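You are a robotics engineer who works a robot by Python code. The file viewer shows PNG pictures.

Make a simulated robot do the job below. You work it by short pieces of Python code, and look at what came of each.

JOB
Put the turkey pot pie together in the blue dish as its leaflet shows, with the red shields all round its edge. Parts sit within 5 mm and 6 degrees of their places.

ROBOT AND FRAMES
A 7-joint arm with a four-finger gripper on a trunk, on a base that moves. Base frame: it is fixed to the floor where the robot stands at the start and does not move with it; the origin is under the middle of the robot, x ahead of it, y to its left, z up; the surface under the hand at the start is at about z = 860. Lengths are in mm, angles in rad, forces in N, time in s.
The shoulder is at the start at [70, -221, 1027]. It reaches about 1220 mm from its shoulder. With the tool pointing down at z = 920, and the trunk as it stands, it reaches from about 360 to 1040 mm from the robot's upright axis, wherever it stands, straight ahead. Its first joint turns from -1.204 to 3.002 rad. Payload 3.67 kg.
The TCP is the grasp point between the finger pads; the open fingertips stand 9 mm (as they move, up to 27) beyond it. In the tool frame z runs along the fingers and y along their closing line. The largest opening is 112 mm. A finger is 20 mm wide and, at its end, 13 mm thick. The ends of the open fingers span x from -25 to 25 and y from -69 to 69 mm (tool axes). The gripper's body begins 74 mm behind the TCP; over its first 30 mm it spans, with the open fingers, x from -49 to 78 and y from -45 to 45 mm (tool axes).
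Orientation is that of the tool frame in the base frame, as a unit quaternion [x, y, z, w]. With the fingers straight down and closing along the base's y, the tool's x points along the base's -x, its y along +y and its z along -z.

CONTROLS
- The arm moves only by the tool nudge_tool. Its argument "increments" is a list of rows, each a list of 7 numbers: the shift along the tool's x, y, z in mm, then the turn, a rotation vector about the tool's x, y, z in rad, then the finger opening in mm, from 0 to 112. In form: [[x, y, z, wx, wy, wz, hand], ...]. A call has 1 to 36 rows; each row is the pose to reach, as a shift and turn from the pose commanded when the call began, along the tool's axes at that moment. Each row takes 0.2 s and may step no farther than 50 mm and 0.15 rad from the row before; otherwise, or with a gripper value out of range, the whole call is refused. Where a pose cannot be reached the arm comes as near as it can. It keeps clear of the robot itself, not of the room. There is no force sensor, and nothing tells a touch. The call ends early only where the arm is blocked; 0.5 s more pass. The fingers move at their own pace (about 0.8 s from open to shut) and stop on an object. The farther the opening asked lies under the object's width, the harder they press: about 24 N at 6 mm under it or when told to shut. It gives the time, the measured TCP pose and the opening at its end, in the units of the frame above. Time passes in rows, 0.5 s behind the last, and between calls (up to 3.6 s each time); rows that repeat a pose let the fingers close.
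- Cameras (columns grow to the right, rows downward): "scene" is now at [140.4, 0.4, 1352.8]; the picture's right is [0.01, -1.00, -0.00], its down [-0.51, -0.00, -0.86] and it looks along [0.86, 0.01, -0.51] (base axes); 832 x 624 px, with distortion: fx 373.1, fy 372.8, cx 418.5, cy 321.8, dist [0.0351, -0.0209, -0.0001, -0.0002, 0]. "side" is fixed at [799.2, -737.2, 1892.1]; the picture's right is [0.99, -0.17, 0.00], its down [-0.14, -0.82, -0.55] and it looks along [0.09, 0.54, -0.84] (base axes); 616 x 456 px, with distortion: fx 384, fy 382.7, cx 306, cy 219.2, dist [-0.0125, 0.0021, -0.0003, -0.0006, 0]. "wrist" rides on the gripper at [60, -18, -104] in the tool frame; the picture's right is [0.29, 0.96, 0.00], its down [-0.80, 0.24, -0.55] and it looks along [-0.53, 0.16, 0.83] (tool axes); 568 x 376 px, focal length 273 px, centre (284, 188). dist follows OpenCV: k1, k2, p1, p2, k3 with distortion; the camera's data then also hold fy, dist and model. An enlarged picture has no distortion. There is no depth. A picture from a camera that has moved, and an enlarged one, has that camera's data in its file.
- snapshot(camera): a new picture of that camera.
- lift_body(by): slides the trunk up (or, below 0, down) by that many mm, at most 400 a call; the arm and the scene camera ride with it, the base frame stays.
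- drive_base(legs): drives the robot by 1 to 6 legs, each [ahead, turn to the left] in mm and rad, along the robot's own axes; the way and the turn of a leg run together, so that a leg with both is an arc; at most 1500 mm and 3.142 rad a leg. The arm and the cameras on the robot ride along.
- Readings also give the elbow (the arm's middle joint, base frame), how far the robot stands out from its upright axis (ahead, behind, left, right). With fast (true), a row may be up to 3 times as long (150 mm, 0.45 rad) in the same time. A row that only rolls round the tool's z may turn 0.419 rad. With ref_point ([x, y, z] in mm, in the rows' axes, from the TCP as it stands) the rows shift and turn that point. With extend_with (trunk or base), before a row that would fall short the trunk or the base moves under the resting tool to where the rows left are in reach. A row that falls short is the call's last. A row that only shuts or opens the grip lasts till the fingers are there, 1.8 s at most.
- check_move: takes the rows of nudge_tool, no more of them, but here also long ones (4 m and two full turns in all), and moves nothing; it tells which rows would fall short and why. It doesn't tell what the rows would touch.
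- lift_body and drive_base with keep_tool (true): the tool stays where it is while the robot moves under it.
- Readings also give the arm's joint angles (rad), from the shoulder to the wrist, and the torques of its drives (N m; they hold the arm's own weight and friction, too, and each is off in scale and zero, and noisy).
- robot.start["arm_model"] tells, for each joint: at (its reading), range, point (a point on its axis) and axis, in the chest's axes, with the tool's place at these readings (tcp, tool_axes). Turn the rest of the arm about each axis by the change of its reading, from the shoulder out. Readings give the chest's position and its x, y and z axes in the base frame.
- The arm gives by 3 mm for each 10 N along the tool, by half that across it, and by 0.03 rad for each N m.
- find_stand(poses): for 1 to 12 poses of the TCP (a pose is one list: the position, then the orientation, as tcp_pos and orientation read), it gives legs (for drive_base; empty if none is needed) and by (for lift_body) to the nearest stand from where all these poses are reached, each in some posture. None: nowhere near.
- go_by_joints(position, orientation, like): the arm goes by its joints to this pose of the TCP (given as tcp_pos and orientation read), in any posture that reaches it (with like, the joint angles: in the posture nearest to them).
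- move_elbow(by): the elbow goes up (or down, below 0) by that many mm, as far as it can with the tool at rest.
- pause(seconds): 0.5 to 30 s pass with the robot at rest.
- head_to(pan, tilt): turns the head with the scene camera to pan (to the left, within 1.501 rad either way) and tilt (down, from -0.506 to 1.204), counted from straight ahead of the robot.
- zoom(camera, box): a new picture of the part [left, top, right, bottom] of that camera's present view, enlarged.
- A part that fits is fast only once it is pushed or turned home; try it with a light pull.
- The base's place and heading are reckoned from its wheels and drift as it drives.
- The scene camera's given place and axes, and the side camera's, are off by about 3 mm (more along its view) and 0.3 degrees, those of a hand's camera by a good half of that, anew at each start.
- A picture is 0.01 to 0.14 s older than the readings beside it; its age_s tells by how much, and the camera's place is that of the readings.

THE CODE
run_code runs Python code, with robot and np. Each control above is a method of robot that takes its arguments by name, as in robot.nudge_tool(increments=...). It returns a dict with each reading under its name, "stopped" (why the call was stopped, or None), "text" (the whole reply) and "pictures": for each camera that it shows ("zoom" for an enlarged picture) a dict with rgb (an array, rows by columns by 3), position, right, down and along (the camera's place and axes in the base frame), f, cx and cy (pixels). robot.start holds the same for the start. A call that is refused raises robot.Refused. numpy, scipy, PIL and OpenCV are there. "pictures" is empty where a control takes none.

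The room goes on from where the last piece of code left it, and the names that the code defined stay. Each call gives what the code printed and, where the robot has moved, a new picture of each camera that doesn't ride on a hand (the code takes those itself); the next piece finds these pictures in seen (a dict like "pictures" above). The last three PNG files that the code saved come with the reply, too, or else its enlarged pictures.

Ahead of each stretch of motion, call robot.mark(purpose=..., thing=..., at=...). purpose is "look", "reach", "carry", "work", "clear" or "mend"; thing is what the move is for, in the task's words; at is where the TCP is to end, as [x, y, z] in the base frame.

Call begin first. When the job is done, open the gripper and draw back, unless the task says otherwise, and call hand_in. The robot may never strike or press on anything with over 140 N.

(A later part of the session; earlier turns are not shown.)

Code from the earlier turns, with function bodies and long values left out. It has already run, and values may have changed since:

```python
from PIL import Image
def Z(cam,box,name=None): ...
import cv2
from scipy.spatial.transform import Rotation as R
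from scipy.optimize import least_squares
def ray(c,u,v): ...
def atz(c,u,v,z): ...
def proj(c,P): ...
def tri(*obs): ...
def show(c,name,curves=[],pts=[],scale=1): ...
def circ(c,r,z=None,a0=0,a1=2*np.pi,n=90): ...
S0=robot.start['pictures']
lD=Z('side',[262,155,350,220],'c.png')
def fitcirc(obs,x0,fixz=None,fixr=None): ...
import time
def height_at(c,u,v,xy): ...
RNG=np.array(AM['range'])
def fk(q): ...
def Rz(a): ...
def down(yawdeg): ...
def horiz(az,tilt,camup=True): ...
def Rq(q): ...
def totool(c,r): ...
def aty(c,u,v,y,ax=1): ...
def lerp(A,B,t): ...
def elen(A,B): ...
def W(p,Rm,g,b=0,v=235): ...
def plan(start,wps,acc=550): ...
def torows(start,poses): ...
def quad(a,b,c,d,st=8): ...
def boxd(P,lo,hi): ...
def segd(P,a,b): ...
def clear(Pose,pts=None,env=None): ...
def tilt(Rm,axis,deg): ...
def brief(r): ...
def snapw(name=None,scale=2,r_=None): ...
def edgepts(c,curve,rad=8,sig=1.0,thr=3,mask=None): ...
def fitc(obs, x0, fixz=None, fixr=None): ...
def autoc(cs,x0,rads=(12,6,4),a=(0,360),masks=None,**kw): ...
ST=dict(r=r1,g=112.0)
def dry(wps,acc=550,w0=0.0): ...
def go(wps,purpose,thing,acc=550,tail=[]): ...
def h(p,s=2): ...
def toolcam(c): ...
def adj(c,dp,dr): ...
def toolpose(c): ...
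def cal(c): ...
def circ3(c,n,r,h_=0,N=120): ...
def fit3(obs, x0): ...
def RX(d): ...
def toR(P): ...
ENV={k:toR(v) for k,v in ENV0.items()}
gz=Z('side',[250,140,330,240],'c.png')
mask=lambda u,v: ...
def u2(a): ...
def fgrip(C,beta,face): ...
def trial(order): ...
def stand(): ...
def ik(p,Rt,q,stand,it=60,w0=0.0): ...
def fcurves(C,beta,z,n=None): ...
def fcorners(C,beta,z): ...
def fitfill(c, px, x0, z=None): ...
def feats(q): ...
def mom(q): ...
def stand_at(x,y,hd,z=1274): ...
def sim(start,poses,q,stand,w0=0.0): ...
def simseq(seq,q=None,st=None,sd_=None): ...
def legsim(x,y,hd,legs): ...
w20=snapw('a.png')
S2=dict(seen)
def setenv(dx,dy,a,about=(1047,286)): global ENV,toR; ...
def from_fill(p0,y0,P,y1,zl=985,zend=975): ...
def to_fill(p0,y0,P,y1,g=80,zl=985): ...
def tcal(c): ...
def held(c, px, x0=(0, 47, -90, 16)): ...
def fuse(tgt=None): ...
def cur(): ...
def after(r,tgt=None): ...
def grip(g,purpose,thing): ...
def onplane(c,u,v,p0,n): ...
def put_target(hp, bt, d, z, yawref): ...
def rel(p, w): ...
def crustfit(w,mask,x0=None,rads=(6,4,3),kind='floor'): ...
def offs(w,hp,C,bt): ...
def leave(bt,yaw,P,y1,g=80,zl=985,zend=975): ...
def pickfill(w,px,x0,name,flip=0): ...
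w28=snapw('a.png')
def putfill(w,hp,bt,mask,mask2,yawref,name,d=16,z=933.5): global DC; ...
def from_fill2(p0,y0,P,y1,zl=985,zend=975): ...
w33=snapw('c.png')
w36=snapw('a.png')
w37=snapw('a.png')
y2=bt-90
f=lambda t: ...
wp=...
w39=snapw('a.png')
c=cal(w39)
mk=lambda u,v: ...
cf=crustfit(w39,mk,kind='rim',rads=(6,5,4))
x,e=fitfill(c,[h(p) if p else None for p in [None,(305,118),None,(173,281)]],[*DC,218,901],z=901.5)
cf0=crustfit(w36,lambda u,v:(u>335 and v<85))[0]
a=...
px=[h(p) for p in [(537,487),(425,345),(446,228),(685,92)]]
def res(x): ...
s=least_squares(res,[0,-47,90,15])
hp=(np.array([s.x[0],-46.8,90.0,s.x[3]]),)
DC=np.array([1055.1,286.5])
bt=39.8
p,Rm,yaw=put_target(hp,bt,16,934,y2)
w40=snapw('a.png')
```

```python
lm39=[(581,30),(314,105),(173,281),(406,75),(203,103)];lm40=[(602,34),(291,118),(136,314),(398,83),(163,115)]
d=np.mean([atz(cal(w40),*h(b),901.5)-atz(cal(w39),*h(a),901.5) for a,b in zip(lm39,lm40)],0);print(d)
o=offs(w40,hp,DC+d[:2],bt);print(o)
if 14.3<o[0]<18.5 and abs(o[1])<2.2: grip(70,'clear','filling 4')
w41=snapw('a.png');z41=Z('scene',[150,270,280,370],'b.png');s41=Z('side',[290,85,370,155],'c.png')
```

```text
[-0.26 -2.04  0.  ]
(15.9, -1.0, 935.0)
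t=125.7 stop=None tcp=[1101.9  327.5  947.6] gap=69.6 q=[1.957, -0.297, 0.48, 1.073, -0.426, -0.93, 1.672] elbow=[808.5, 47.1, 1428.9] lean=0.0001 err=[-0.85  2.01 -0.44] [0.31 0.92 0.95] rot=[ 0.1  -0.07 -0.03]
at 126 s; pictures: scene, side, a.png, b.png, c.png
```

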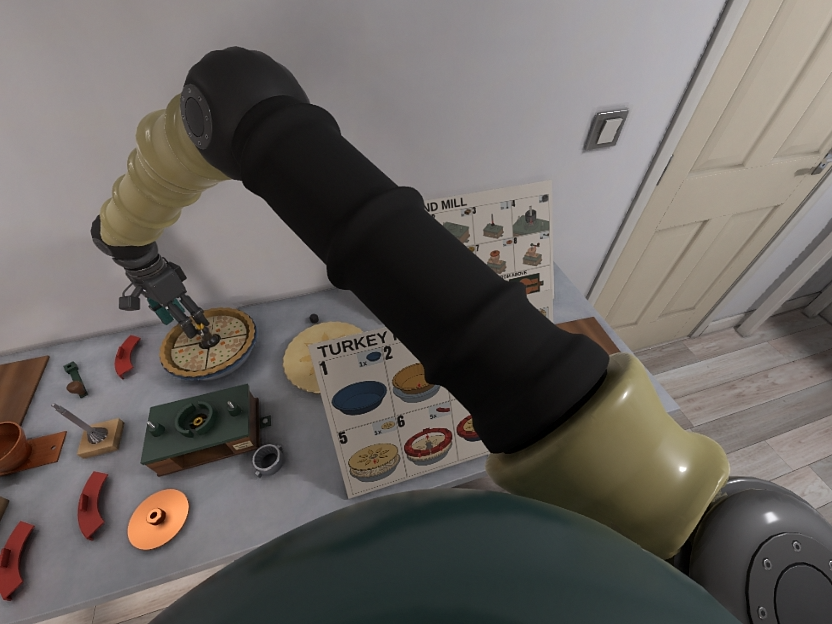

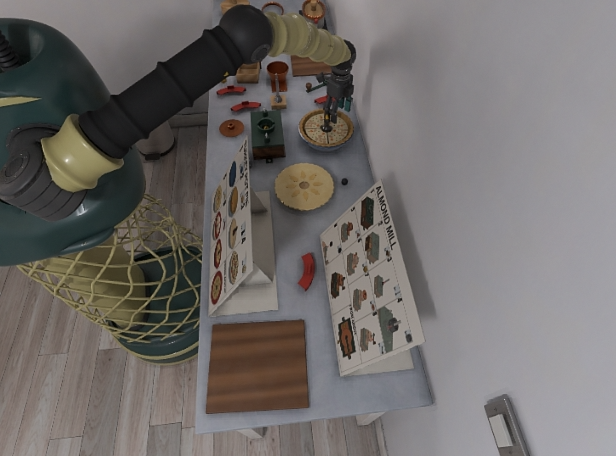

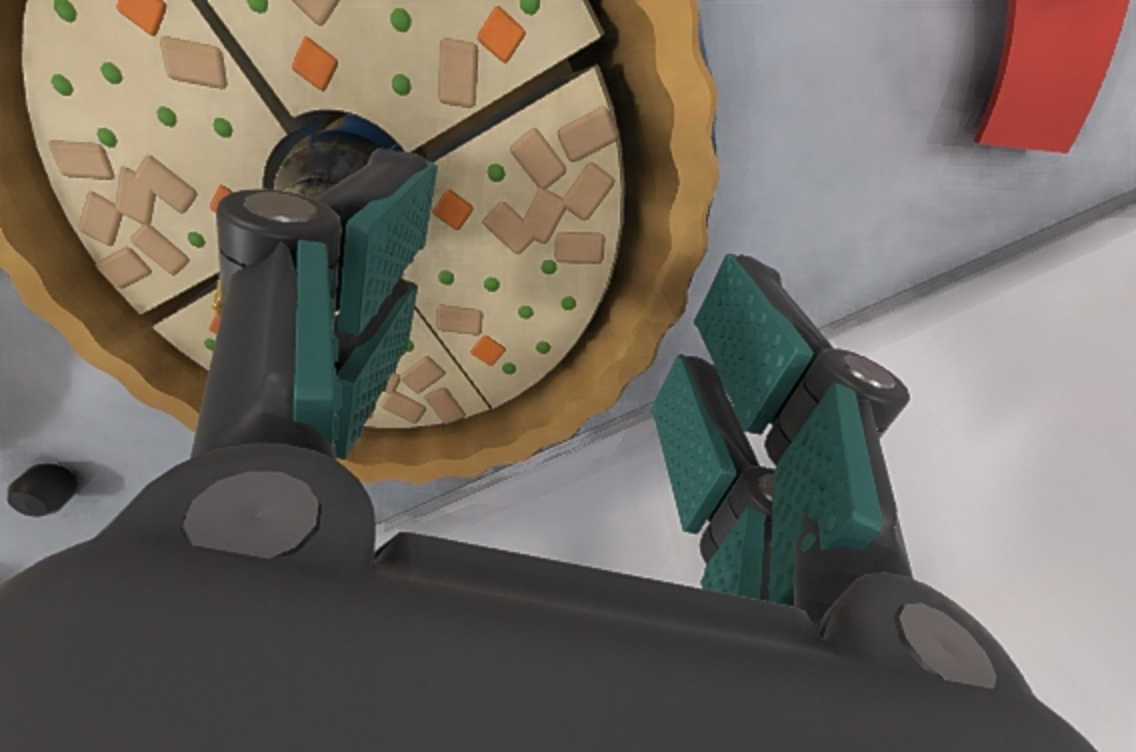

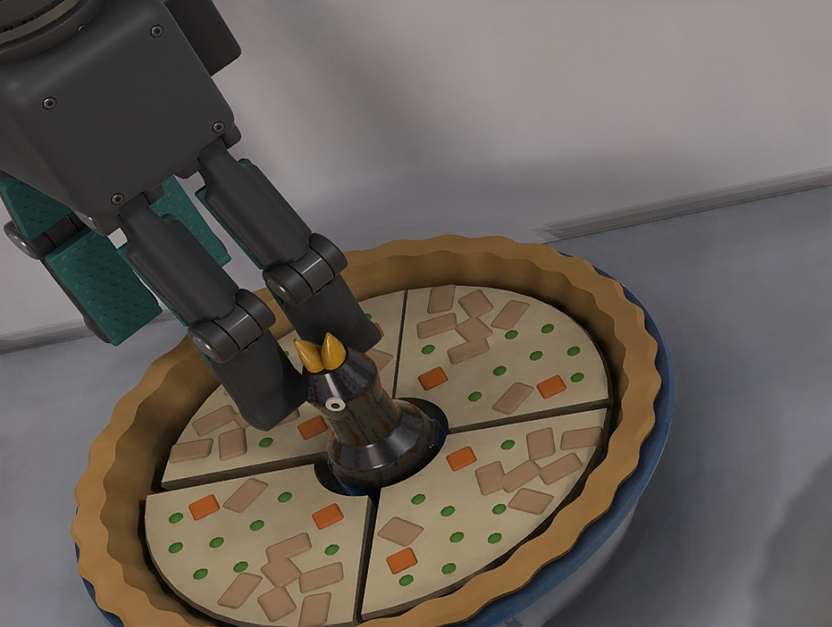

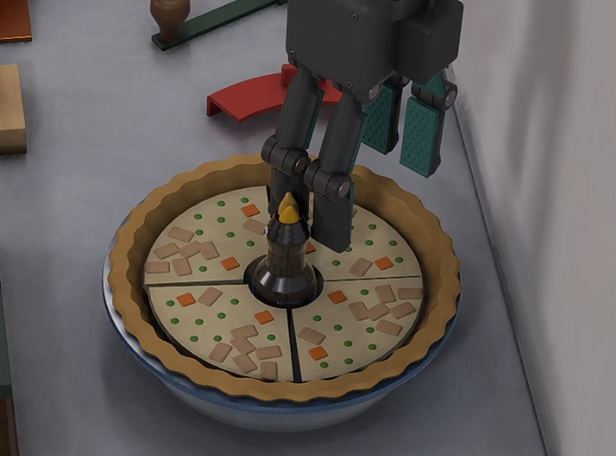

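```python
c=cal(w28)
lidp=[h(p) for p in [(5,92),(60,120),(110,150),(160,190),(205,235),(245,290),(100,515),(50,505)]]
print('lid',fitc([(c,lidp)],[936,42,893.5,97.6],fixr=97.6,fixz=893.5))
hol=[h(p) for p in [(5,310),(35,315),(62,335),(73,360),(62,378),(30,375),(5,360)]];print('hole',fitc([(c,hol)],[936,42,893.5,16],fixz=893.5))
print('tips',[atz(c,*h(p),895) for p in[(136,268),(203,383),(165,456),(63,466)]])
print('alm BL',atz(cal(w37),*h((993,567)),865),atz(cal(w33),*h((1000,660)),865),'strut',atz(cal(w37),*h((953,286)),863),'plate',atz(cal(w37),*h((763,259)),863))
print('hole side',fitc([(lD,[(261,212),(272,191),(295,185),(319,192),(330,211),(320,231),(296,239),(271,232)])],[926,42,893.5,16],fixz=893.5))
print('ball',atz(cal(w41),*h((40,490)),872))
ENV['E']=np.r_[np.linspace((893,-275,890),(901,-248,890),5),quad((858,-293,876),(877,-316,876),(910,-201,876),(882,-210,876)),circ([812,-235,876],104,a0=-.9,a1=.35,n=12)]
ENV['table']=quad((780,-450,860),(1180,-450,860),(1180,200,860),(780,200,860),10)
def clear(Pose,pts=None,env=None):
    p,Rm,g=Pose;out={}
    for k,E in (env or ENV).items():
        Q=(E-p)@Rm;kn=max(45,g/2+23)
        d=dict(fing=boxd(Q,(-26,-g/2-14,-15),(26,g/2+14,27)).min(),knu=boxd(Q,(-26,-g/2-22,-40),(26,g/2+22,-10)).min(),prox=boxd(Q,(-26,-kn,-74),(26,kn,-50)).min(),body=min(boxd(Q,(-28,-46,-138),(28,46,-70)).min(),boxd(Q,(-50,-24,-142),(0,24,-88)).min()),cam=np.linalg.norm(Q-[68.5,-20.5,-113],axis=1).min()-22,
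               wrist=min(segd(Q,np.array([0,0,-138.]),np.array([0,0,-200.])).min()-38,np.linalg.norm(Q-[0,0,-222],axis=1).min()-54))
        if pts is not None:
            d['fore']=segd(E,pts[5],pts[4]+(pts[4]-pts[5])*0.45).min()-55;d['upper']=segd(E,pts[1],pts[3]).min()-75
        kk=min(d,key=d.get);out[k]=(round(float(d[kk])),kk)
    k=min(out,key=lambda k:out[k][0]);CL.clear();CL.update(out);return out[k][0],k,out[k][1]
CL={}
def swivel(p,Rt,q,sd_,steps=60,ds=0.05):
    out=[]
    for sg in(1,-1):
        qq=q.copy();prev=None
        for i in range(steps):
            P,Rm,pts,axs=fk(qq);J=np.r_[np.cross(axs,P-pts).T/500,axs.T];n=np.linalg.svd(J)[2][-1]
            if prev is None:n=n*sg*np.sign(n[2] or 1)
            elif n@prev<0:n=-n
            prev=n;qn=qq+ds*n
            if (qn<RNG[:,0]).any() or (qn>RNG[:,1]).any():break
            qq,e,pts=ik(p,Rt,qn,sd_,it=10)
            if e<1:out.append((sg*(i+1),qq.copy(),pts))
    return sorted(out,key=lambda t:t[0])
LC=np.array([936.,42.])
for az in(80,):
  for nm,p,Rt,g in[('pre',np.r_[LC-135*u2(az),912],horiz(az,15,False),30),('grip',np.r_[LC-103*u2(az),916],horiz(az,10,False),6),('put',np.r_[DC-103*u2(az),931],horiz(az,5,False),6)]:
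    q,e,pts=ik(p,Rt,[2.2,.8,-.3,1.8,1.1,-1.2,-1.4],stand(),it=100);print(az,nm,e)
    for i,qq,pts in swivel(p,Rt,q,stand(),30,0.1)[::4]:clear((p,Rt,g),pts);print('  ',qq,pts[3].round(),mom(qq)[1],{k:v for k,v in CL.items() if v[0]<40})
```

```text
lid (array([930.02,  42.69, 893.5 ,  97.6 ]), 0.3, 8)
hole (array([931.88,  42.99, 893.5 ,  15.83]), 0.18, 7)
tips [array([935.08, 109.46, 895.  ]), array([980.28,  87.24, 895.  ]), array([996.44,  38.88, 895.  ]), array([974.89,  -6.03, 895.  ])]
alm BL [ 943.94 -140.87  865.  ] [ 933.72 -264.82  865.  ] strut [ 782.66 -270.51  863.  ] plate [ 787.73 -354.38  863.  ]
hole side (array([926.34,  45.4 , 893.5 ,  16.43]), 0.13, 8)
ball [1073.13   56.41  872.  ]
80 pre 0.0007184777299736233
   [ 1.78 -0.25 -0.61  1.95  1.88 -1.96 -1.47] [ 847.  -11. 1352.] 2.4 {'alm': (28, 'body'), 'E': (17, 'body'), 'table': (17, 'fing')}
   [ 1.89 -0.06 -0.43  1.95  1.73 -1.73 -1.53] [ 854. -103. 1407.] 7.4 {'alm': (28, 'body'), 'E': (17, 'body'), 'table': (17, 'fing')}
   [ 1.97  0.15 -0.26  1.95  1.58 -1.49 -1.55] [ 844. -208. 1440.] 13.2 {'alm': (28, 'body'), 'E': (17, 'body'), 'table': (17, 'fing')}
   [ 2.01  0.38 -0.1   1.95  1.43 -1.25 -1.53] [ 818. -316. 1447.] 19.1 {'alm': (28, 'body'), 'E': (17, 'body'), 'table': (17, 'fing')}
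   [ 2.01  0.65  0.11  1.95  1.21 -0.97 -1.45] [ 769. -436. 1419.] 25.5 {'alm': (28, 'body'), 'E': (17, 'body'), 'table': (17, 'fing')}
   [ 1.96  0.84  0.29  1.95  1.01 -0.78 -1.33] [ 724. -508. 1377.] 29.3 {'leaf': (33, 'fore'), 'alm': (28, 'body'), 'E': (17, 'body'), 'table': (17, 'fing')}
   [ 1.87  0.98  0.48  1.95  0.79 -0.65 -1.18] [ 685. -555. 1331.] 31.7 {'leaf': (32, 'fore'), 'alm': (28, 'body'), 'E': (17, 'body'), 'table': (17, 'fing')}
   [ 1.74  1.08  0.68  1.95  0.57 -0.57 -1.  ] [ 652. -584. 1290.] 33.1 {'leaf': (36, 'fore'), 'alm': (28, 'body'), 'E': (17, 'body'), 'table': (17, 'fing')}
   [ 1.58  1.15  0.9   1.95  0.35 -0.52 -0.81] [ 627. -601. 1253.] 33.9 {'alm': (28, 'body'), 'E': (17, 'body'), 'table': (17, 'fing')}
   [ 1.4   1.2   1.13  1.95  0.14 -0.5  -0.64] [ 605. -611. 1221.] 34.4 {'alm': (28, 'body'), 'E': (17, 'body'), 'table': (17, 'fing')}
   [ 1.2   1.22  1.37  1.95 -0.05 -0.49 -0.47] [ 586. -616. 1191.] 34.6 {'alm': (28, 'body'), 'E': (17, 'body'), 'table': (17, 'fing')}
   [ 1.    1.22  1.61  1.95 -0.23 -0.51 -0.32] [ 568. -619. 1161.] 34.7 {'alm': (28, 'body'), 'E': (17, 'body'), 'table': (17, 'fing')}
80 grip 5.561530100824715e-05
   [ 1.79 -0.25 -0.55  1.94  1.92 -1.99 -1.47] [ 846.   -8. 1354.] 1.1 {'alm': (23, 'body'), 'E': (11, 'fore'), 'table': (20, 'prox')}
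   [ 1.89 -0.06 -0.37  1.94  1.75 -1.76 -1.53] [ 855. -101. 1403.] 6.3 {'alm': (23, 'body'), 'E': (11, 'fore'), 'table': (20, 'prox')}
   [ 1.95  0.16 -0.2   1.94  1.6  -1.53 -1.56] [ 848. -207. 1430.] 12.1 {'alm': (23, 'body'), 'E': (11, 'fore'), 'table': (20, 'prox')}
   [ 1.98  0.38 -0.03  1.94  1.45 -1.28 -1.55] [ 824. -315. 1431.] 18.0 {'alm': (23, 'body'), 'E': (11, 'fore'), 'table': (20, 'prox')}
   [ 1.95  0.65  0.18  1.94  1.24 -1.   -1.48] [ 778. -434. 1397.] 24.3 {'alm': (23, 'body'), 'E': (11, 'fore'), 'table': (20, 'prox')}
   [ 1.88  0.83  0.38  1.94  1.05 -0.81 -1.37] [ 735. -503. 1352.] 28.0 {'leaf': (31, 'fore'), 'alm': (23, 'body'), 'E': (11, 'fore'), 'table': (20, 'prox')}
   [ 1.77  0.97  0.59  1.94  0.85 -0.68 -1.23] [ 696. -549. 1305.] 30.3 {'leaf': (29, 'fore'), 'alm': (23, 'body'), 'E': (11, 'fore'), 'table': (20, 'prox')}
   [ 1.62  1.06  0.81  1.94  0.63 -0.59 -1.06] [ 664. -575. 1262.] 31.7 {'leaf': (34, 'fore'), 'alm': (23, 'body'), 'E': (11, 'fore'), 'table': (20, 'prox')}
   [ 1.45  1.12  1.04  1.94  0.42 -0.54 -0.89] [ 638. -591. 1224.] 32.4 {'leaf': (38, 'fore'), 'alm': (23, 'body'), 'E': (11, 'fore'), 'table': (20, 'prox')}
   [ 1.26  1.16  1.27  1.94  0.22 -0.51 -0.72] [ 616. -600. 1191.] 32.8 {'alm': (23, 'body'), 'E': (11, 'fore'), 'table': (20, 'prox')}
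   [ 1.07  1.17  1.5   1.94  0.02 -0.5  -0.55] [ 595. -604. 1159.] 33.0 {'alm': (23, 'body'), 'E': (11, 'fore'), 'table': (20, 'prox')}
   [ 0.88  1.17  1.74  1.94 -0.18 -0.5  -0.38] [ 576. -605. 1127.] 32.9 {'alm': (23, 'body'), 'E': (11, 'fore'), 'table': (20, 'prox')}
80 put 5.839991106007086e-05
   [ 1.87 -0.39 -0.26  1.65  2.16 -1.67 -1.2 ] [ 811.   67. 1382.] -12.4 {'table': (31, 'prox')}
   [ 1.9  -0.19 -0.05  1.65  1.98 -1.48 -1.3 ] [ 839.  -20. 1404.] -7.4 {'table': (31, 'prox')}
   [ 1.89  0.01  0.15  1.65  1.81 -1.28 -1.37] [ 857. -116. 1402.] -2.1 {'table': (31, 'prox')}
   [ 1.84  0.2   0.36  1.65  1.64 -1.06 -1.41] [ 862. -209. 1376.] 3.1 {'table': (31, 'prox')}
   [ 1.72  0.41  0.63  1.65  1.41 -0.81 -1.39] [ 851. -306. 1317.] 8.4 {'alm': (27, 'fore'), 'table': (31, 'prox')}
   [ 1.59  0.53  0.86  1.65  1.2  -0.64 -1.32] [ 833. -360. 1261.] 11.3 {'alm': (17, 'fore'), 'table': (31, 'prox')}
   [ 1.46  0.61  1.07  1.65  0.97 -0.51 -1.19] [ 812. -394. 1207.] 13.1 {'leaf': (18, 'upper'), 'alm': (11, 'fore'), 'table': (31, 'prox')}
   [ 1.33  0.66  1.25  1.65  0.71 -0.42 -1.01] [ 793. -413. 1161.] 14.0 {'leaf': (-15, 'upper'), 'alm': (8, 'fore'), 'table': (31, 'prox')}
   [ 1.22  0.68  1.41  1.65  0.43 -0.37 -0.8 ] [ 776. -422. 1123.] 14.5 {'leaf': (-26, 'upper'), 'alm': (6, 'fore'), 'table': (31, 'prox')}
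   [ 1.13  0.68  1.55  1.65  0.15 -0.34 -0.58] [ 760. -426. 1090.] 14.6 {'leaf': (-23, 'upper'), 'alm': (5, 'fore'), 'table': (31, 'prox')}
   [ 1.03  0.68  1.68  1.65 -0.14 -0.34 -0.35] [ 745. -426. 1059.] 14.6 {'leaf': (-23, 'upper'), 'alm': (5, 'fore'), 'table': (31, 'prox')}
at 126 s; pictures: none, as the robot has not moved
```

```python
LC=np.array([931.,43.]);AZ=79
ENV['lid']=np.r_[circ([*LC,893],97.6),circ([*LC,888],97.6),circ([*LC,893],60)]
ENV['pie']=np.r_[circ([*DC,911],100),np.linspace([*DC,900],[*DC,961],8)]
def HZ(t,az=None):return horiz(AZ if az is None else az,t,False)
p0=cur()[0]
pre=np.r_[LC-137*u2(AZ),908]
for mid,tm in[((985,110,1030),62),((1000,120,1030),75)]:
    wpL=[W([*(p0[:2]+5*u2(bt)),1015],down(yaw),72,(25,40)),W(mid,HZ(tm,AZ-15),55,90),W([*(LC-140*u2(AZ)),985],HZ(26),40,60),W(pre,HZ(15),40,v=150)]
    ps=plan(cur(),wpL,450);q=np.array(ST['r']['joint angles'])
    for i,P_ in enumerate(ps):
        q,e,pts=ik(P_[0],P_[1],q,stand(),it=14);cl_=clear(P_,pts)
        if i%2==0 or i==len(ps)-1:print(i,P_[0].round(),q,pts[3].round(),round(e,1),cl_,mom(q)[1])
    print()
```

```text
0 [1103.  327.  961.] [ 1.97 -0.29  0.49  1.07 -0.42 -0.95  1.67] [ 805.   46. 1436.] 0.0 (12, 'pie', 'knu') -26.2
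2 [1092.  303. 1016.] [ 2.09 -0.22  0.53  1.23 -0.43 -0.87  1.63] [ 793.   11. 1497.] 0.0 (26, 'pie', 'fing') -22.9
4 [1049.  225. 1022.] [ 2.22 -0.05  0.53  1.6  -0.52 -0.54  1.52] [ 781.  -81. 1562.] 0.0 (46, 'pie', 'fing') -13.5
6 [1006.  146. 1026.] [ 2.29  0.15  0.5   1.87 -0.65 -0.26  1.39] [ 768. -185. 1588.] 0.0 (91, 'lid', 'fing') -3.3
8 [ 968.   66. 1019.] [ 2.26  0.45  0.48  2.05 -0.8  -0.09  1.19] [ 755. -335. 1553.] 0.0 (80, 'leaf', 'cam') 9.8
10 [ 935.  -16. 1002.] [ 2.03  0.94  0.71  2.12 -0.96 -0.19  0.88] [ 688. -538. 1394.] 0.1 (64, 'lid', 'fing') 25.7
12 [910. -80. 973.] [ 1.47  1.25  1.24  2.09 -0.61 -0.38  0.22] [ 585. -623. 1243.] 0.0 (0, 'leaf', 'fore') 33.9
14 [905. -92. 918.] [ 1.08  1.25  1.53  1.99 -0.23 -0.46 -0.31] [ 566. -623. 1178.] 0.0 (18, 'table', 'fing') 34.8
15 [905. -91. 908.] [ 1.02  1.24  1.56  1.97 -0.18 -0.48 -0.38] [ 566. -621. 1167.] 0.0 (8, 'table', 'fing') 34.8

0 [1103.  327.  961.] [ 1.97 -0.29  0.49  1.07 -0.42 -0.95  1.67] [ 805.   46. 1436.] 0.0 (12, 'pie', 'knu') -26.2
2 [1093.  303. 1016.] [ 2.08 -0.23  0.52  1.21 -0.43 -0.91  1.62] [ 794.   14. 1493.] 0.0 (27, 'pie', 'fing') -23.3
4 [1052.  223. 1023.] [ 2.2  -0.07  0.53  1.53 -0.51 -0.67  1.5 ] [ 784.  -68. 1554.] 0.0 (43, 'pie', 'fing') -15.0
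6 [1012.  143. 1026.] [ 2.28  0.11  0.51  1.79 -0.62 -0.46  1.36] [ 771. -162. 1586.] 0.0 (96, 'lid', 'fing') -5.6
8 [ 976.   65. 1018.] [ 2.28  0.37  0.48  2.   -0.75 -0.24  1.19] [ 758. -300. 1569.] 0.0 (83, 'lid', 'fing') 6.9
10 [ 947.    0. 1005.] [ 2.17  0.75  0.56  2.1  -0.87 -0.18  0.95] [ 721. -471. 1469.] 0.0 (66, 'lid', 'fing') 20.7
12 [918. -63. 990.] [ 1.78  1.17  0.96  2.11 -0.78 -0.33  0.5 ] [ 621. -604. 1302.] 0.0 (19, 'leaf', 'fore') 31.7
14 [905. -92. 945.] [ 1.27  1.26  1.37  2.04 -0.34 -0.42 -0.14] [ 571. -626. 1211.] 0.0 (20, 'leaf', 'fore') 34.8
16 [905. -91. 908.] [ 1.06  1.24  1.52  1.97 -0.14 -0.47 -0.41] [ 569. -621. 1172.] 0.0 (8, 'table', 'fing') 34.8
at 126 s; pictures: none, as the robot has not moved
```

```python
sd_=stand()
def fkw(q):
    P,Rm,pts,_=fk(q);return sd_[1]@P+sd_[0],sd_[1]@Rm,pts@sd_[1].T+sd_[0]
lift=W([*(p0[:2]+5*u2(bt)),1015],down(yaw),72,(25,40))
qa,_,_=ik(lift['P'][0],lift['P'][1],ST['r']['joint angles'],sd_);print('qa',qa)
hi=(np.r_[LC-137*u2(AZ),990],HZ(24))
qb,e,pts=ik(*hi,[2.15,.25,-.25,2.05,-1.65,1.2,1.6],sd_,it=100);print('qb',qb,e,pts[3].round())
for t in np.linspace(0,1,9):
    P,Rm,pts=fkw(qa+(qb-qa)*t);print(round(t,2),P.round(),Rm[:,2].round(2),pts[3].round(),clear((P,Rm,50),pts))
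wpJ=[lift]+[W(*fkw(qa+(qb-qa)*t)[:2],72-32*t,30) for t in np.linspace(0,1,7)[1:]]+[W(pre,HZ(15),40,v=150)]
ps=plan(cur(),wpJ,450)
sw=swivel(cur()[0],cur()[1],np.array(ST['r']['joint angles']),sd_,4,0.05)
for q in [np.array(ST['r']['joint angles']),sw[0][1],sw[-1][1]]:
    for i,P_ in enumerate(ps):
        q,e,pts=ik(P_[0],P_[1],q,stand(),it=14);cl_=clear(P_,pts)
        if i%3==0 or i==len(ps)-1:print(i,P_[0].round(),q,pts[3].round(),round(e,1),cl_,mom(q)[1])
    print()
```

```text
qa [ 2.03 -0.28  0.51  1.07 -0.4  -1.01  1.66]
qb [ 2.22  0.22 -0.23  2.09 -1.65  1.21  1.69] 7.14219962410981e-06 [ 785. -245. 1552.]
0.0 [1106.  330. 1015.] [-0. -0. -1.] [ 796.   41. 1464.] (33, 'wall', 'fore')
0.12 [1164.  252.  989.] [ 0.22  0.   -0.98] [ 804.    7. 1479.] (0, 'wall', 'fing')
0.25 [1201.  177.  972.] [ 0.39  0.05 -0.92] [ 808.  -28. 1492.] (0, 'wall', 'fing')
0.38 [1212.  109.  960.] [ 0.49  0.14 -0.86] [ 811.  -63. 1505.] (-1, 'wall', 'wrist')
0.5 [1195.   51.  949.] [ 0.52  0.27 -0.81] [ 810. -100. 1517.] (0, 'wall', 'fing')
0.62 [1152.    2.  942.] [ 0.49  0.43 -0.76] [ 808. -136. 1528.] (0, 'wall', 'fing')
0.75 [1084.  -37.  943.] [ 0.4   0.6  -0.69] [ 802. -172. 1538.] (-4, 'alm', 'wrist')
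0.88 [998. -68. 957.] [ 0.29  0.76 -0.58] [ 795. -209. 1546.] (0, 'alm', 'prox')
1.0 [905. -91. 990.] [ 0.17  0.9  -0.41] [ 785. -245. 1552.] (52, 'leaf', 'fore')
0 [1103.  327.  962.] [ 1.97 -0.29  0.49  1.07 -0.42 -0.95  1.67] [ 805.   46. 1436.] 0.0 (13, 'pie', 'knu') -26.2
3 [1155.  261.  993.] [ 2.06 -0.23  0.42  1.19 -0.51 -0.76  1.64] [ 800.   13. 1481.] 0.0 (0, 'wall', 'fing') -21.6
6 [1207.  134.  964.] [ 2.1  -0.14  0.25  1.41 -0.71 -0.26  1.59] [ 806.  -41. 1504.] 0.0 (0, 'wall', 'fing') -12.7
9 [1155.   11.  944.] [ 2.13  0.18  0.23  1.7  -1.    0.18  1.37] [ 812. -208. 1515.] 0.0 (0, 'wall', 'fing') 4.2
12 [1033.  -56.  951.] [ 2.14  0.6   0.3   1.92 -1.8   0.32  1.73] [ 759. -412. 1480.] 0.0 (0, 'alm', 'body') 20.5
15 [909. -90. 977.] [ 2.22  0.74  0.13  2.08 -2.04  0.68  1.85] [ 709. -479. 1478.] 0.0 (40, 'leaf', 'fore') 27.0
18 [905. -91. 908.] [ 1.97  0.8   0.23  1.97 -2.05  0.81  1.74] [ 733. -496. 1386.] 0.0 (8, 'table', 'fing') 28.6

0 [1103.  327.  962.] [ 2.   -0.35  0.39  1.07 -0.28 -0.93  1.6 ] [ 791.   68. 1444.] 0.0 (13, 'pie', 'knu') -27.4
3 [1155.  261.  993.] [ 2.09 -0.29  0.33  1.19 -0.35 -0.73  1.55] [ 787.   37. 1487.] 0.0 (0, 'wall', 'fing') -23.0
6 [1207.  134.  964.] [ 2.11 -0.18  0.2   1.41 -0.52 -0.24  1.44] [ 800.  -23. 1506.] 0.0 (0, 'wall', 'fing') -13.7
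9 [1155.   11.  944.] [ 2.12  0.23  0.28  1.7  -0.84  0.14  1.17] [ 813. -231. 1508.] 0.0 (0, 'wall', 'fing') 5.5
12 [1033.  -56.  951.] [ 1.78  0.98  0.92  1.92 -1.17 -0.22  0.82] [ 698. -546. 1317.] 0.0 (0, 'alm', 'body') 27.6
15 [909. -90. 977.] [ 1.3   1.28  1.43  2.08 -0.58 -0.43  0.14] [ 566. -630. 1220.] 0.0 (6, 'leaf', 'fore') 34.8
18 [905. -91. 908.] [ 0.96  1.23  1.63  1.97 -0.23 -0.48 -0.33] [ 560. -621. 1158.] 0.0 (8, 'table', 'fing') 34.8

0 [1103.  327.  962.] [ 1.94 -0.24  0.59  1.07 -0.56 -0.98  1.74] [ 818.   24. 1426.] 0.0 (13, 'pie', 'knu') -24.9
3 [1155.  261.  993.] [ 2.03 -0.17  0.52  1.19 -0.67 -0.8   1.72] [ 813.  -12. 1472.] 0.0 (0, 'wall', 'fing') -20.2
6 [1207.  134.  964.] [ 2.09 -0.09  0.31  1.41 -0.9  -0.3   1.72] [ 813.  -64. 1500.] 0.0 (0, 'wall', 'fing') -11.4
9 [1155.   11.  944.] [ 2.15  0.09  0.13  1.7  -1.13  0.27  1.59] [ 810. -164. 1525.] 0.0 (0, 'wall', 'fing') 1.7
12 [1033.  -56.  951.] [ 2.19  0.4   0.11  1.92 -1.59  0.54  1.66] [ 780. -321. 1524.] 0.0 (0, 'alm', 'body') 15.6
15 [909. -90. 977.] [ 2.23  0.57  0.    2.08 -1.88  0.85  1.75] [ 741. -409. 1514.] 0.0 (47, 'leaf', 'fore') 23.3
18 [905. -91. 908.] [ 2.01  0.65  0.09  1.97 -1.89  0.97  1.65] [ 769. -436. 1418.] 0.0 (8, 'table', 'fing') 25.4
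at 126 s; pictures: none, as the robot has not moved
```

```python
rng=np.random.default_rng(0)
def orient(tx,ty,yw):
    t=np.array([tx,ty,-1.]);t/=np.linalg.norm(t);ax=np.cross([0,0,-1.],t);s=np.linalg.norm(ax)
    return R.from_rotvec(ax/max(s,1e-9)*np.arccos(-t[2])).as_matrix()@down(yw)
def mk(x):
    return [lift,W([x[0],x[1],x[2]],orient(x[3],x[4],-35),60,70),W([x[5],x[6],x[7]],orient(x[8],x[9],-20),50,70),W([*(LC-137*u2(AZ)),985],HZ(27),40,50),W(pre,HZ(15),40,v=150)]
sw=swivel(cur()[0],cur()[1],np.array(ST['r']['joint angles']),sd_,3,0.05)
starts=[np.array(ST['r']['joint angles']),sw[0][1],sw[-1][1]]
def score(x,full=False):
    ps=plan(cur(),mk(x),450);worst=0;res=[]
    for k,q in enumerate(starts):
        dq=0;cmin=99
        for i,P_ in enumerate(ps):
            qn,e,pts=ik(P_[0],P_[1],q,sd_,it=14);dq=max(dq,np.abs(qn-q).max());q=qn
            if (k==0 or full) and 2<i<len(ps)-3:cmin=min(cmin,clear(P_,pts)[0])
        res.append((q.round(2),pts[3].round(),round(dq,2),cmin,len(ps)))
        worst=max(worst,abs(pts[3][1]+270)/100+max(0,dq-.3)*10+max(0,35-cmin)/8+len(ps)*0.1)
    return (worst,res) if full else worst
lo=np.array([920,0,1000,-.2,-.3,900,-110,1000,-.3,0.2]);hi_=np.array([1040,200,1060,.5,.4,990,20,1060,.7,1.3])
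t0=time.time();best=[]
while time.time()-t0<35:
    x=lo+(hi_-lo)*rng.random(10) if len(best)<25 else np.clip(min(best,key=lambda b:b[0])[1]+(hi_-lo)*rng.normal(0,.12,10),lo,hi_)
    best.append((score(x),x))
best.sort(key=lambda b:b[0]);print(len(best))
for b in best[:2]:print(b[1],score(b[1],True))
```

```text
56
[ 986.08  172.47 1033.65    0.5     0.01  944.45  -64.2  1056.08    0.68    0.75] (np.float64(3.516824634491204), [(array([ 2.01,  0.46, -0.05,  1.97, -1.75,  1.17,  1.59]), array([ 806., -353., 1441.]), np.float64(0.23), 33, 18), (array([ 2.01,  0.6 ,  0.06,  1.97, -1.85,  1.02,  1.63]), array([ 779., -417., 1425.]), np.float64(0.25), 33, 18), (array([ 2.01,  0.38, -0.11,  1.97, -1.69,  1.25,  1.58]), array([ 819., -316., 1444.]), np.float64(0.26), 33, 18)])
[ 981.78  172.71 1030.48    0.5     0.07  947.59  -66.43 1060.      0.7     0.58] (np.float64(3.659916846429909), [(array([ 2.01,  0.44, -0.06,  1.97, -1.73,  1.18,  1.59]), array([ 809., -346., 1442.]), np.float64(0.22), 32, 19), (array([ 2.01,  0.58,  0.04,  1.97, -1.84,  1.04,  1.63]), array([ 783., -408., 1428.]), np.float64(0.22), 32, 19), (array([ 2.01,  0.39, -0.1 ,  1.97, -1.7 ,  1.24,  1.58]), array([ 818., -320., 1444.]), np.float64(0.25), 32, 19)])
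at 126 s; pictures: none, as the robot has not moved
```

```python
x=best[0][1];wp=mk(x)[:-1]+[W([*(LC-140*u2(AZ)),945],HZ(19),40,v=150)]
ps=plan(cur(),wp,450);q=np.array(ST['r']['joint angles'])
for i,P_ in enumerate(ps):
    q,e,pts=ik(P_[0],P_[1],q,stand(),it=14);cl_=clear(P_,pts)
    if i%2==0 or i==len(ps)-1:print(i,P_[0].round(),q,pts[3].round(),cl_)
print(robot.check_move(increments=torows(cur(),ps))['text'])
go(wp,'reach','lid',acc=450)
w42=snapw('a.png');z42=Z('scene',[150,290,280,390],'b.png');s42=Z('side',[240,150,380,300],'c.png')
```

```text
0 [1103.  327.  961.] [ 1.97 -0.29  0.49  1.07 -0.42 -0.95  1.67] [ 805.   46. 1436.] (12, 'pie', 'knu')
2 [1088.  306. 1017.] [ 2.11 -0.27  0.5   1.24 -0.44 -0.87  1.68] [ 782.   30. 1503.] (27, 'pie', 'fing')
4 [1034.  235. 1026.] [ 2.34 -0.29  0.41  1.64 -0.57 -0.49  1.75] [ 719.   32. 1593.] (42, 'pie', 'fing')
6 [ 989.  158. 1035.] [ 2.51 -0.38  0.27  1.96 -0.68 -0.07  1.82] [ 647.   69. 1640.] (96, 'lid', 'fing')
8 [ 968.   72. 1043.] [ 2.54 -0.32  0.1   2.16 -0.76  0.33  1.72] [ 646.   36. 1660.] (53, 'leaf', 'cam')
10 [ 953.  -16. 1051.] [ 2.51 -0.11 -0.05  2.25 -0.95  0.61  1.57] [ 682.  -75. 1670.] (45, 'leaf', 'cam')
12 [ 932.  -72. 1034.] [ 2.44  0.16 -0.13  2.23 -1.32  0.77  1.57] [ 718. -216. 1641.] (46, 'leaf', 'fore')
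14 [913. -86. 998.] [ 2.31  0.3  -0.15  2.14 -1.63  0.95  1.67] [ 754. -285. 1581.] (47, 'leaf', 'fore')
16 [905. -94. 954.] [ 2.15  0.4  -0.11  2.05 -1.74  1.1   1.65] [ 786. -332. 1506.] (35, 'lid', 'fing')
17 [904. -94. 945.] [ 2.12  0.42 -0.1   2.03 -1.74  1.12  1.64] [ 790. -340. 1491.] (30, 'lid', 'fing')
every row is in reach
t=131.3 stop=None tcp=[901.1 -94.3 947.8] gap=40.3 q=[1.93, 1.084, 0.532, 2.039, -2.557, 0.492, 2.18] elbow=[643.2, -585.3, 1339.9] lean=0.0005 err=[-3.19  0.13  2.8 ] [-2.38 -1.34  1.12] rot=[-0.03  0.16  0.12]
at 131 s; pictures: scene, side, a.png, b.png, c.png
```

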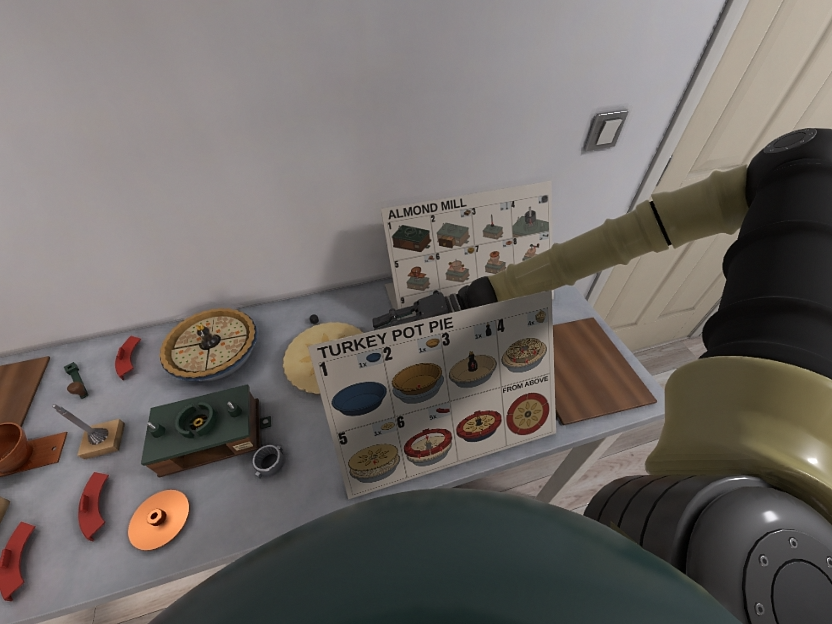

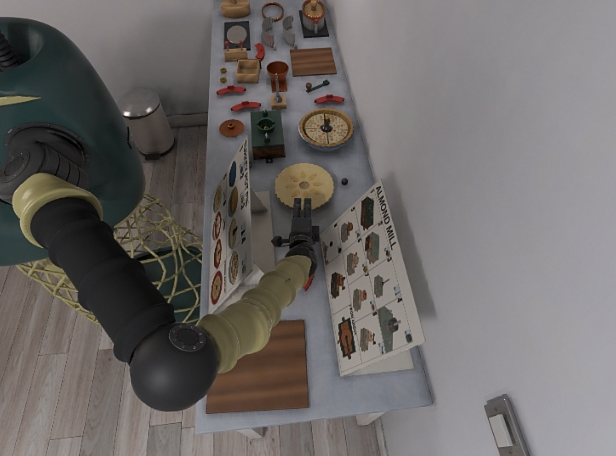

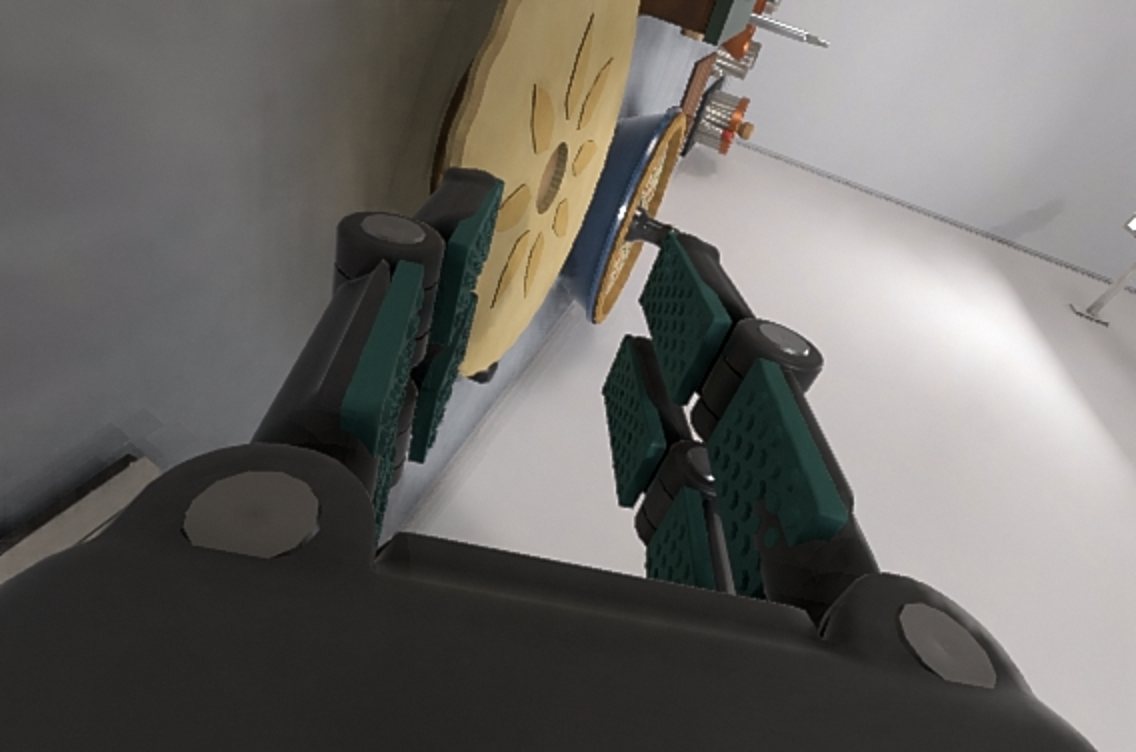

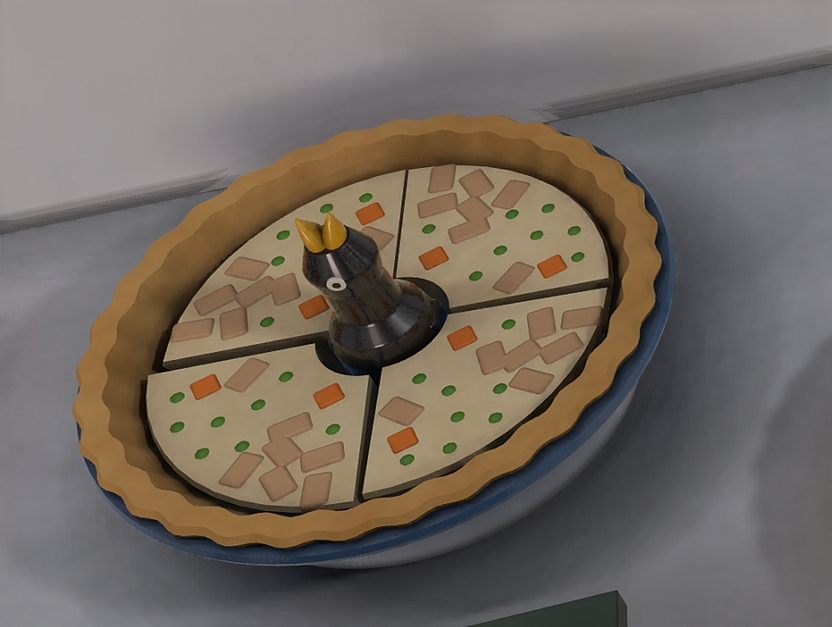

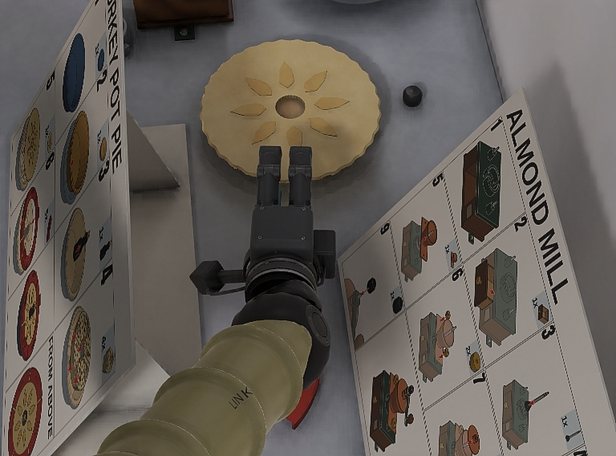

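```python
def shift(A,B,box):
    l,t,r_,b=box;a=cv2.cvtColor(A[t:b,l:r_],cv2.COLOR_RGB2GRAY).astype(np.float32);b_=cv2.cvtColor(B[t:b,l:r_],cv2.COLOR_RGB2GRAY).astype(np.float32)
    return np.round(cv2.phaseCorrelate(a,b_,cv2.createHanningWindow(a.shape[::-1],cv2.CV_32F))[0],2)
print('leaflet',shift(S0['side']['rgb'],seen['side']['rgb'],(205,150,250,260)),'almond',shift(S0['side']['rgb'],seen['side']['rgb'],(335,200,420,360)))
print('scene leaflet',shift(S2['scene']['rgb'],seen['scene']['rgb'],(440,320,560,440)),'mill',shift(S2['scene']['rgb'],seen['scene']['rgb'],(140,380,290,480)))
q=np.array(ST['r']['joint angles']);P_=cur();q,e,pts=ik(P_[0],P_[1],q,stand())
for i,qq,pts in swivel(P_[0],P_[1],q,stand(),22,0.1)[::3]:clear(P_,pts);print(i,qq,pts[3].round(),{k:v for k,v in CL.items() if k=='leaf'})
lz=Z('wrist',[190,0,370,200]);show(lz,'a.png',scale=2)
```

```text
leaflet [0.44 0.02] almond [-0.02  0.01]
scene leaflet [-0.04  0.72] mill [0.4  0.54]
-22 [ 2.03  0.05 -0.35  2.03 -1.51  1.53  1.61] [ 834. -158. 1478.] {'leaf': (54, 'fore')}
-19 [ 2.09  0.22 -0.24  2.03 -1.61  1.34  1.61] [ 819. -242. 1494.] {'leaf': (51, 'fore')}
-16 [ 2.12  0.39 -0.12  2.03 -1.72  1.15  1.63] [ 795. -325. 1495.] {'leaf': (47, 'fore')}
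-13 [ 2.13  0.56 -0.01  2.03 -1.84  0.97  1.67] [ 766. -401. 1479.] {'leaf': (41, 'fore')}
-10 [ 2.12  0.72  0.11  2.03 -1.98  0.81  1.75] [ 733. -467. 1451.] {'leaf': (32, 'fore')}
-7 [ 2.09  0.86  0.23  2.03 -2.14  0.68  1.85] [ 701. -518. 1417.] {'leaf': (23, 'fore')}
-4 [ 2.03  0.97  0.36  2.03 -2.31  0.58  1.98] [ 673. -554. 1381.] {'leaf': (17, 'fore')}
-1 [ 1.96  1.06  0.49  2.03 -2.5   0.51  2.13] [ 650. -579. 1348.] {'leaf': (15, 'fore')}
3 [ 1.83  1.14  0.67  2.03 -2.74  0.46  2.33] [ 624. -600. 1310.] {'leaf': (16, 'fore')}
at 131 s; pictures: a.png
```

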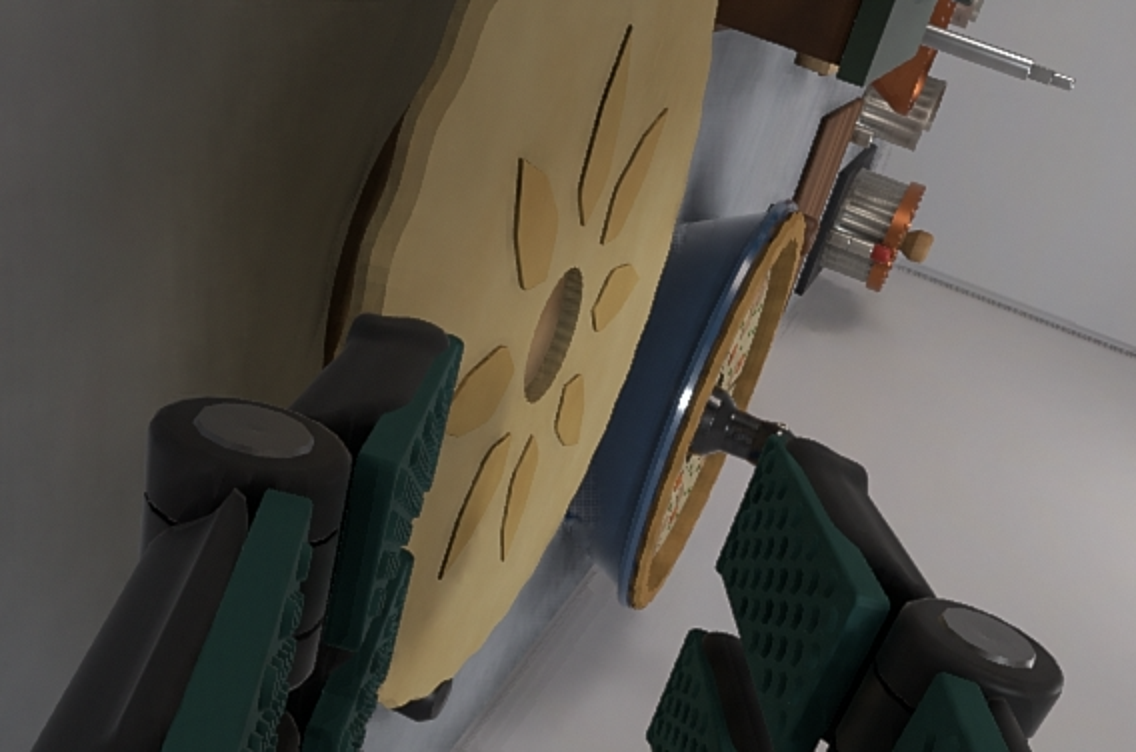

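```python
c=cal(lz)
hol=[h(p) for p in [(575,268),(582,290),(574,335),(553,380),(531,402),(524,380),(535,330),(556,285)]]
print('hole',fitc([(c,hol)],[931,43,893.5,16],fixr=16),fitc([(c,hol)],[931,43,893.5,16],fixz=893.5))
top=[h(p) for p in [(495,0),(470,80),(440,135),(410,215),(385,300),(717,20),(700,120),(680,210),(655,280),(620,380),(585,470),(520,590),(470,665),(400,706)]]
print('lid top',fitc([(c,top)],[931,43,893.5,97.6],fixr=97.6))
lc,_,_=fitc([(c,top)],[931,43,893.5,97.6],fixr=97.6)
bot=[h(p) for p in [(455,0),(435,70),(405,120),(380,205),(353,300)]]
print('lid bottom',[round(least_squares(lambda z:np.hypot(*(atz(c,*p,z[0])[:2]-lc[:2]))-97.6,[888]).x[0],1) for p in bot],[round(least_squares(lambda z:np.hypot(*(atz(c,*p,z[0])[:2]-lc[:2]))-97.6,[893]).x[0],1) for p in top[:5]])
print('stand foot r',[np.hypot(*(atz(c,*h(p),860)[:2]-lc[:2])).round(1) for p in[(400,120),(360,195),(335,270),(325,350)]])
print('tri hole',tri((c,*h((553,335))),(cal(w28),*h((25,343))),(cal(w20),*h((1084,431)))))
gz2=Z('side',[250,140,330,240])
print(shift(gz['rgb'],gz2['rgb'],(0,0,130,440)),shift(gz['rgb'],gz2['rgb'],(380,0,616,260)))
Image.fromarray(np.concatenate([gz['rgb'][:,:300],gz2['rgb'][:,:300]],1)).save('a.png')
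```

```text
hole (array([929.83,  40.73, 892.99,  16.  ]), 0.05, 8) (array([929.08,  39.13, 893.5 ,  15.89]), 0.05, 8)
lid top (array([935.34,  46.58, 890.7 ,  97.6 ]), 0.4, 14)
lid bottom [np.float64(883.4), np.float64(885.7), np.float64(884.5), np.float64(885.6), np.float64(886.0)] [np.float64(889.1), np.float64(891.5), np.float64(890.7), np.float64(890.8), np.float64(891.2)]
stand foot r [np.float64(55.6), np.float64(56.1), np.float64(55.9), np.float64(53.5)]
tri hole (array([929.25,  40.66, 892.17]), [0.6, 0.6, 1.0])
[ 0.51 -0.01] [-0.24  0.1 ]
at 131 s; pictures: a.png
```

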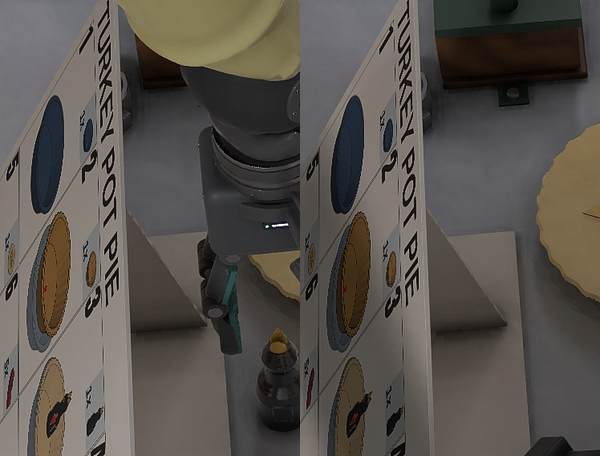

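```python
st=cur();robot.mark(purpose='reach',thing='lid',at=[round(float(v),1) for v in st[0]])
r=robot.move_elbow(by=150);after(r,st)
LC=np.array([931.5,43.])
for k in('lid','pie'):ENV.pop(k,None)
ins=np.r_[LC-(97.6-21+25)*u2(AZ),905.5];lift1=np.r_[LC-(97.6-21+24)*u2(AZ),915]
wpI=[W([*(LC-132*u2(AZ)),906.5],HZ(13.5),40,10,v=110),W(ins,HZ(13.5),40,v=60)]
wpG=[W(lift1,HZ(9),16,v=40)]
hov=np.r_[DC-102*u2(AZ),1005]
wpC=[W([*lift1[:2],975],HZ(7),0,40),W([*(LC-60*u2(AZ)),1008],HZ(5),0,40),W(hov,HZ(5),0)]
_=simseq([('ins',wpI),('grip',wpG),('carry',wpC),('put',[W([*hov[:2],930],HZ(5),0)])])
```

```text
t=133.6 stop=None tcp=[901.5 -96.5 946.9] gap=40.3 q=[2.136, 0.536, -0.028, 2.04, -1.824, 0.998, 1.665] elbow=[771.8, -391.4, 1482.6] lean=0.0013 err=[-0.93 -1.67  0.59] [-1.39 -1.94  0.16] rot=[0.   0.12 0.1 ]
ins [ 1.98  0.54  0.1   1.96 -1.78  1.04  1.61] n 5 err 0.0 (6, 'table', 'fing', 3) mar 0.5 4 dq 0.07 [ 797. -389. 1417.] mom 23.5 21.6
grip [ 1.96  0.57  0.12  1.95 -1.8   1.1   1.61] n 4 err 0.1 (9, 'E', 'fore', 3) mar 0.56 4 dq 0.02 [ 794. -400. 1407.] mom 22.3 22.3
carry [ 1.94  0.28  0.43  1.74 -1.52  0.96  1.75] n 10 err 0.0 (20, 'E', 'fore', 0) mar 0.48 4 dq 0.06 [ 842. -249. 1426.] mom 22.6 5.0
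put [ 1.81  0.26  0.43  1.66 -1.53  1.    1.71] n 4 err 0.0 (30, 'table', 'prox', 3) mar 0.66 2 dq 0.05 [ 859. -235. 1364.] mom 5.0 4.4
at 134 s; pictures: scene, side
```

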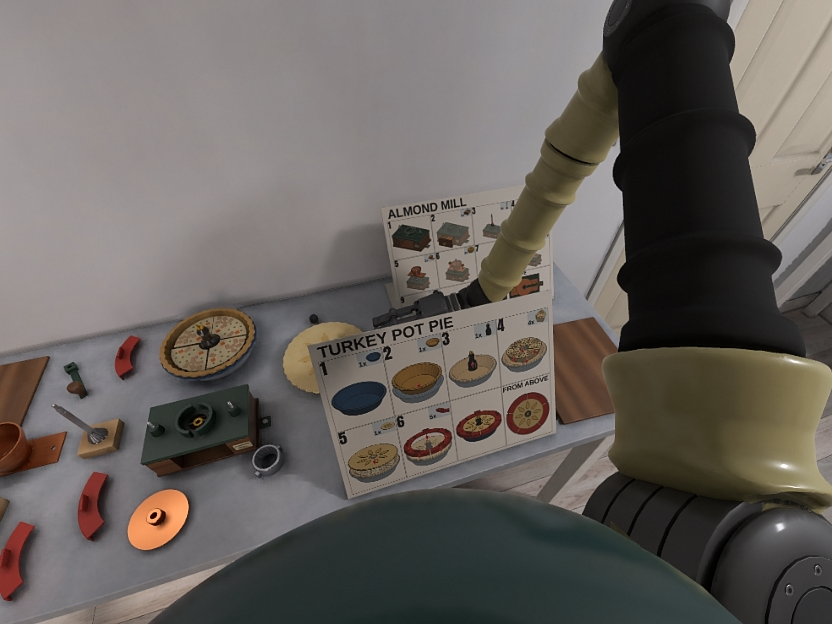

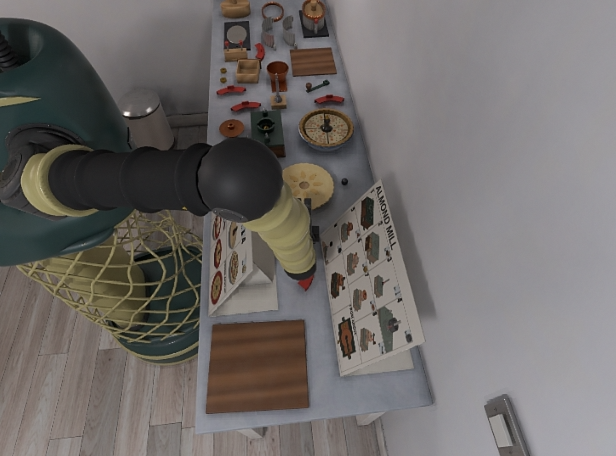

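```python
go(wpI,'reach','lid',acc=350)
w43=snapw('a.png');lz2=Z('wrist',[170,0,420,260]);show(lz2,'b.png',scale=2)
```

```text
t=135.1 stop=None tcp=[910.7 -54.1 904.9] gap=40.3 q=[1.976, 0.532, 0.091, 1.965, -1.766, 1.047, 1.593] elbow=[800.1, -382.4, 1414.9] lean=0.0004 err=[-1.41  2.63 -0.6 ] [-0.75  1.93 -1.2 ] rot=[ 0.1  -0.18 -0.09]
at 135 s; pictures: scene, side, a.png, b.png
```

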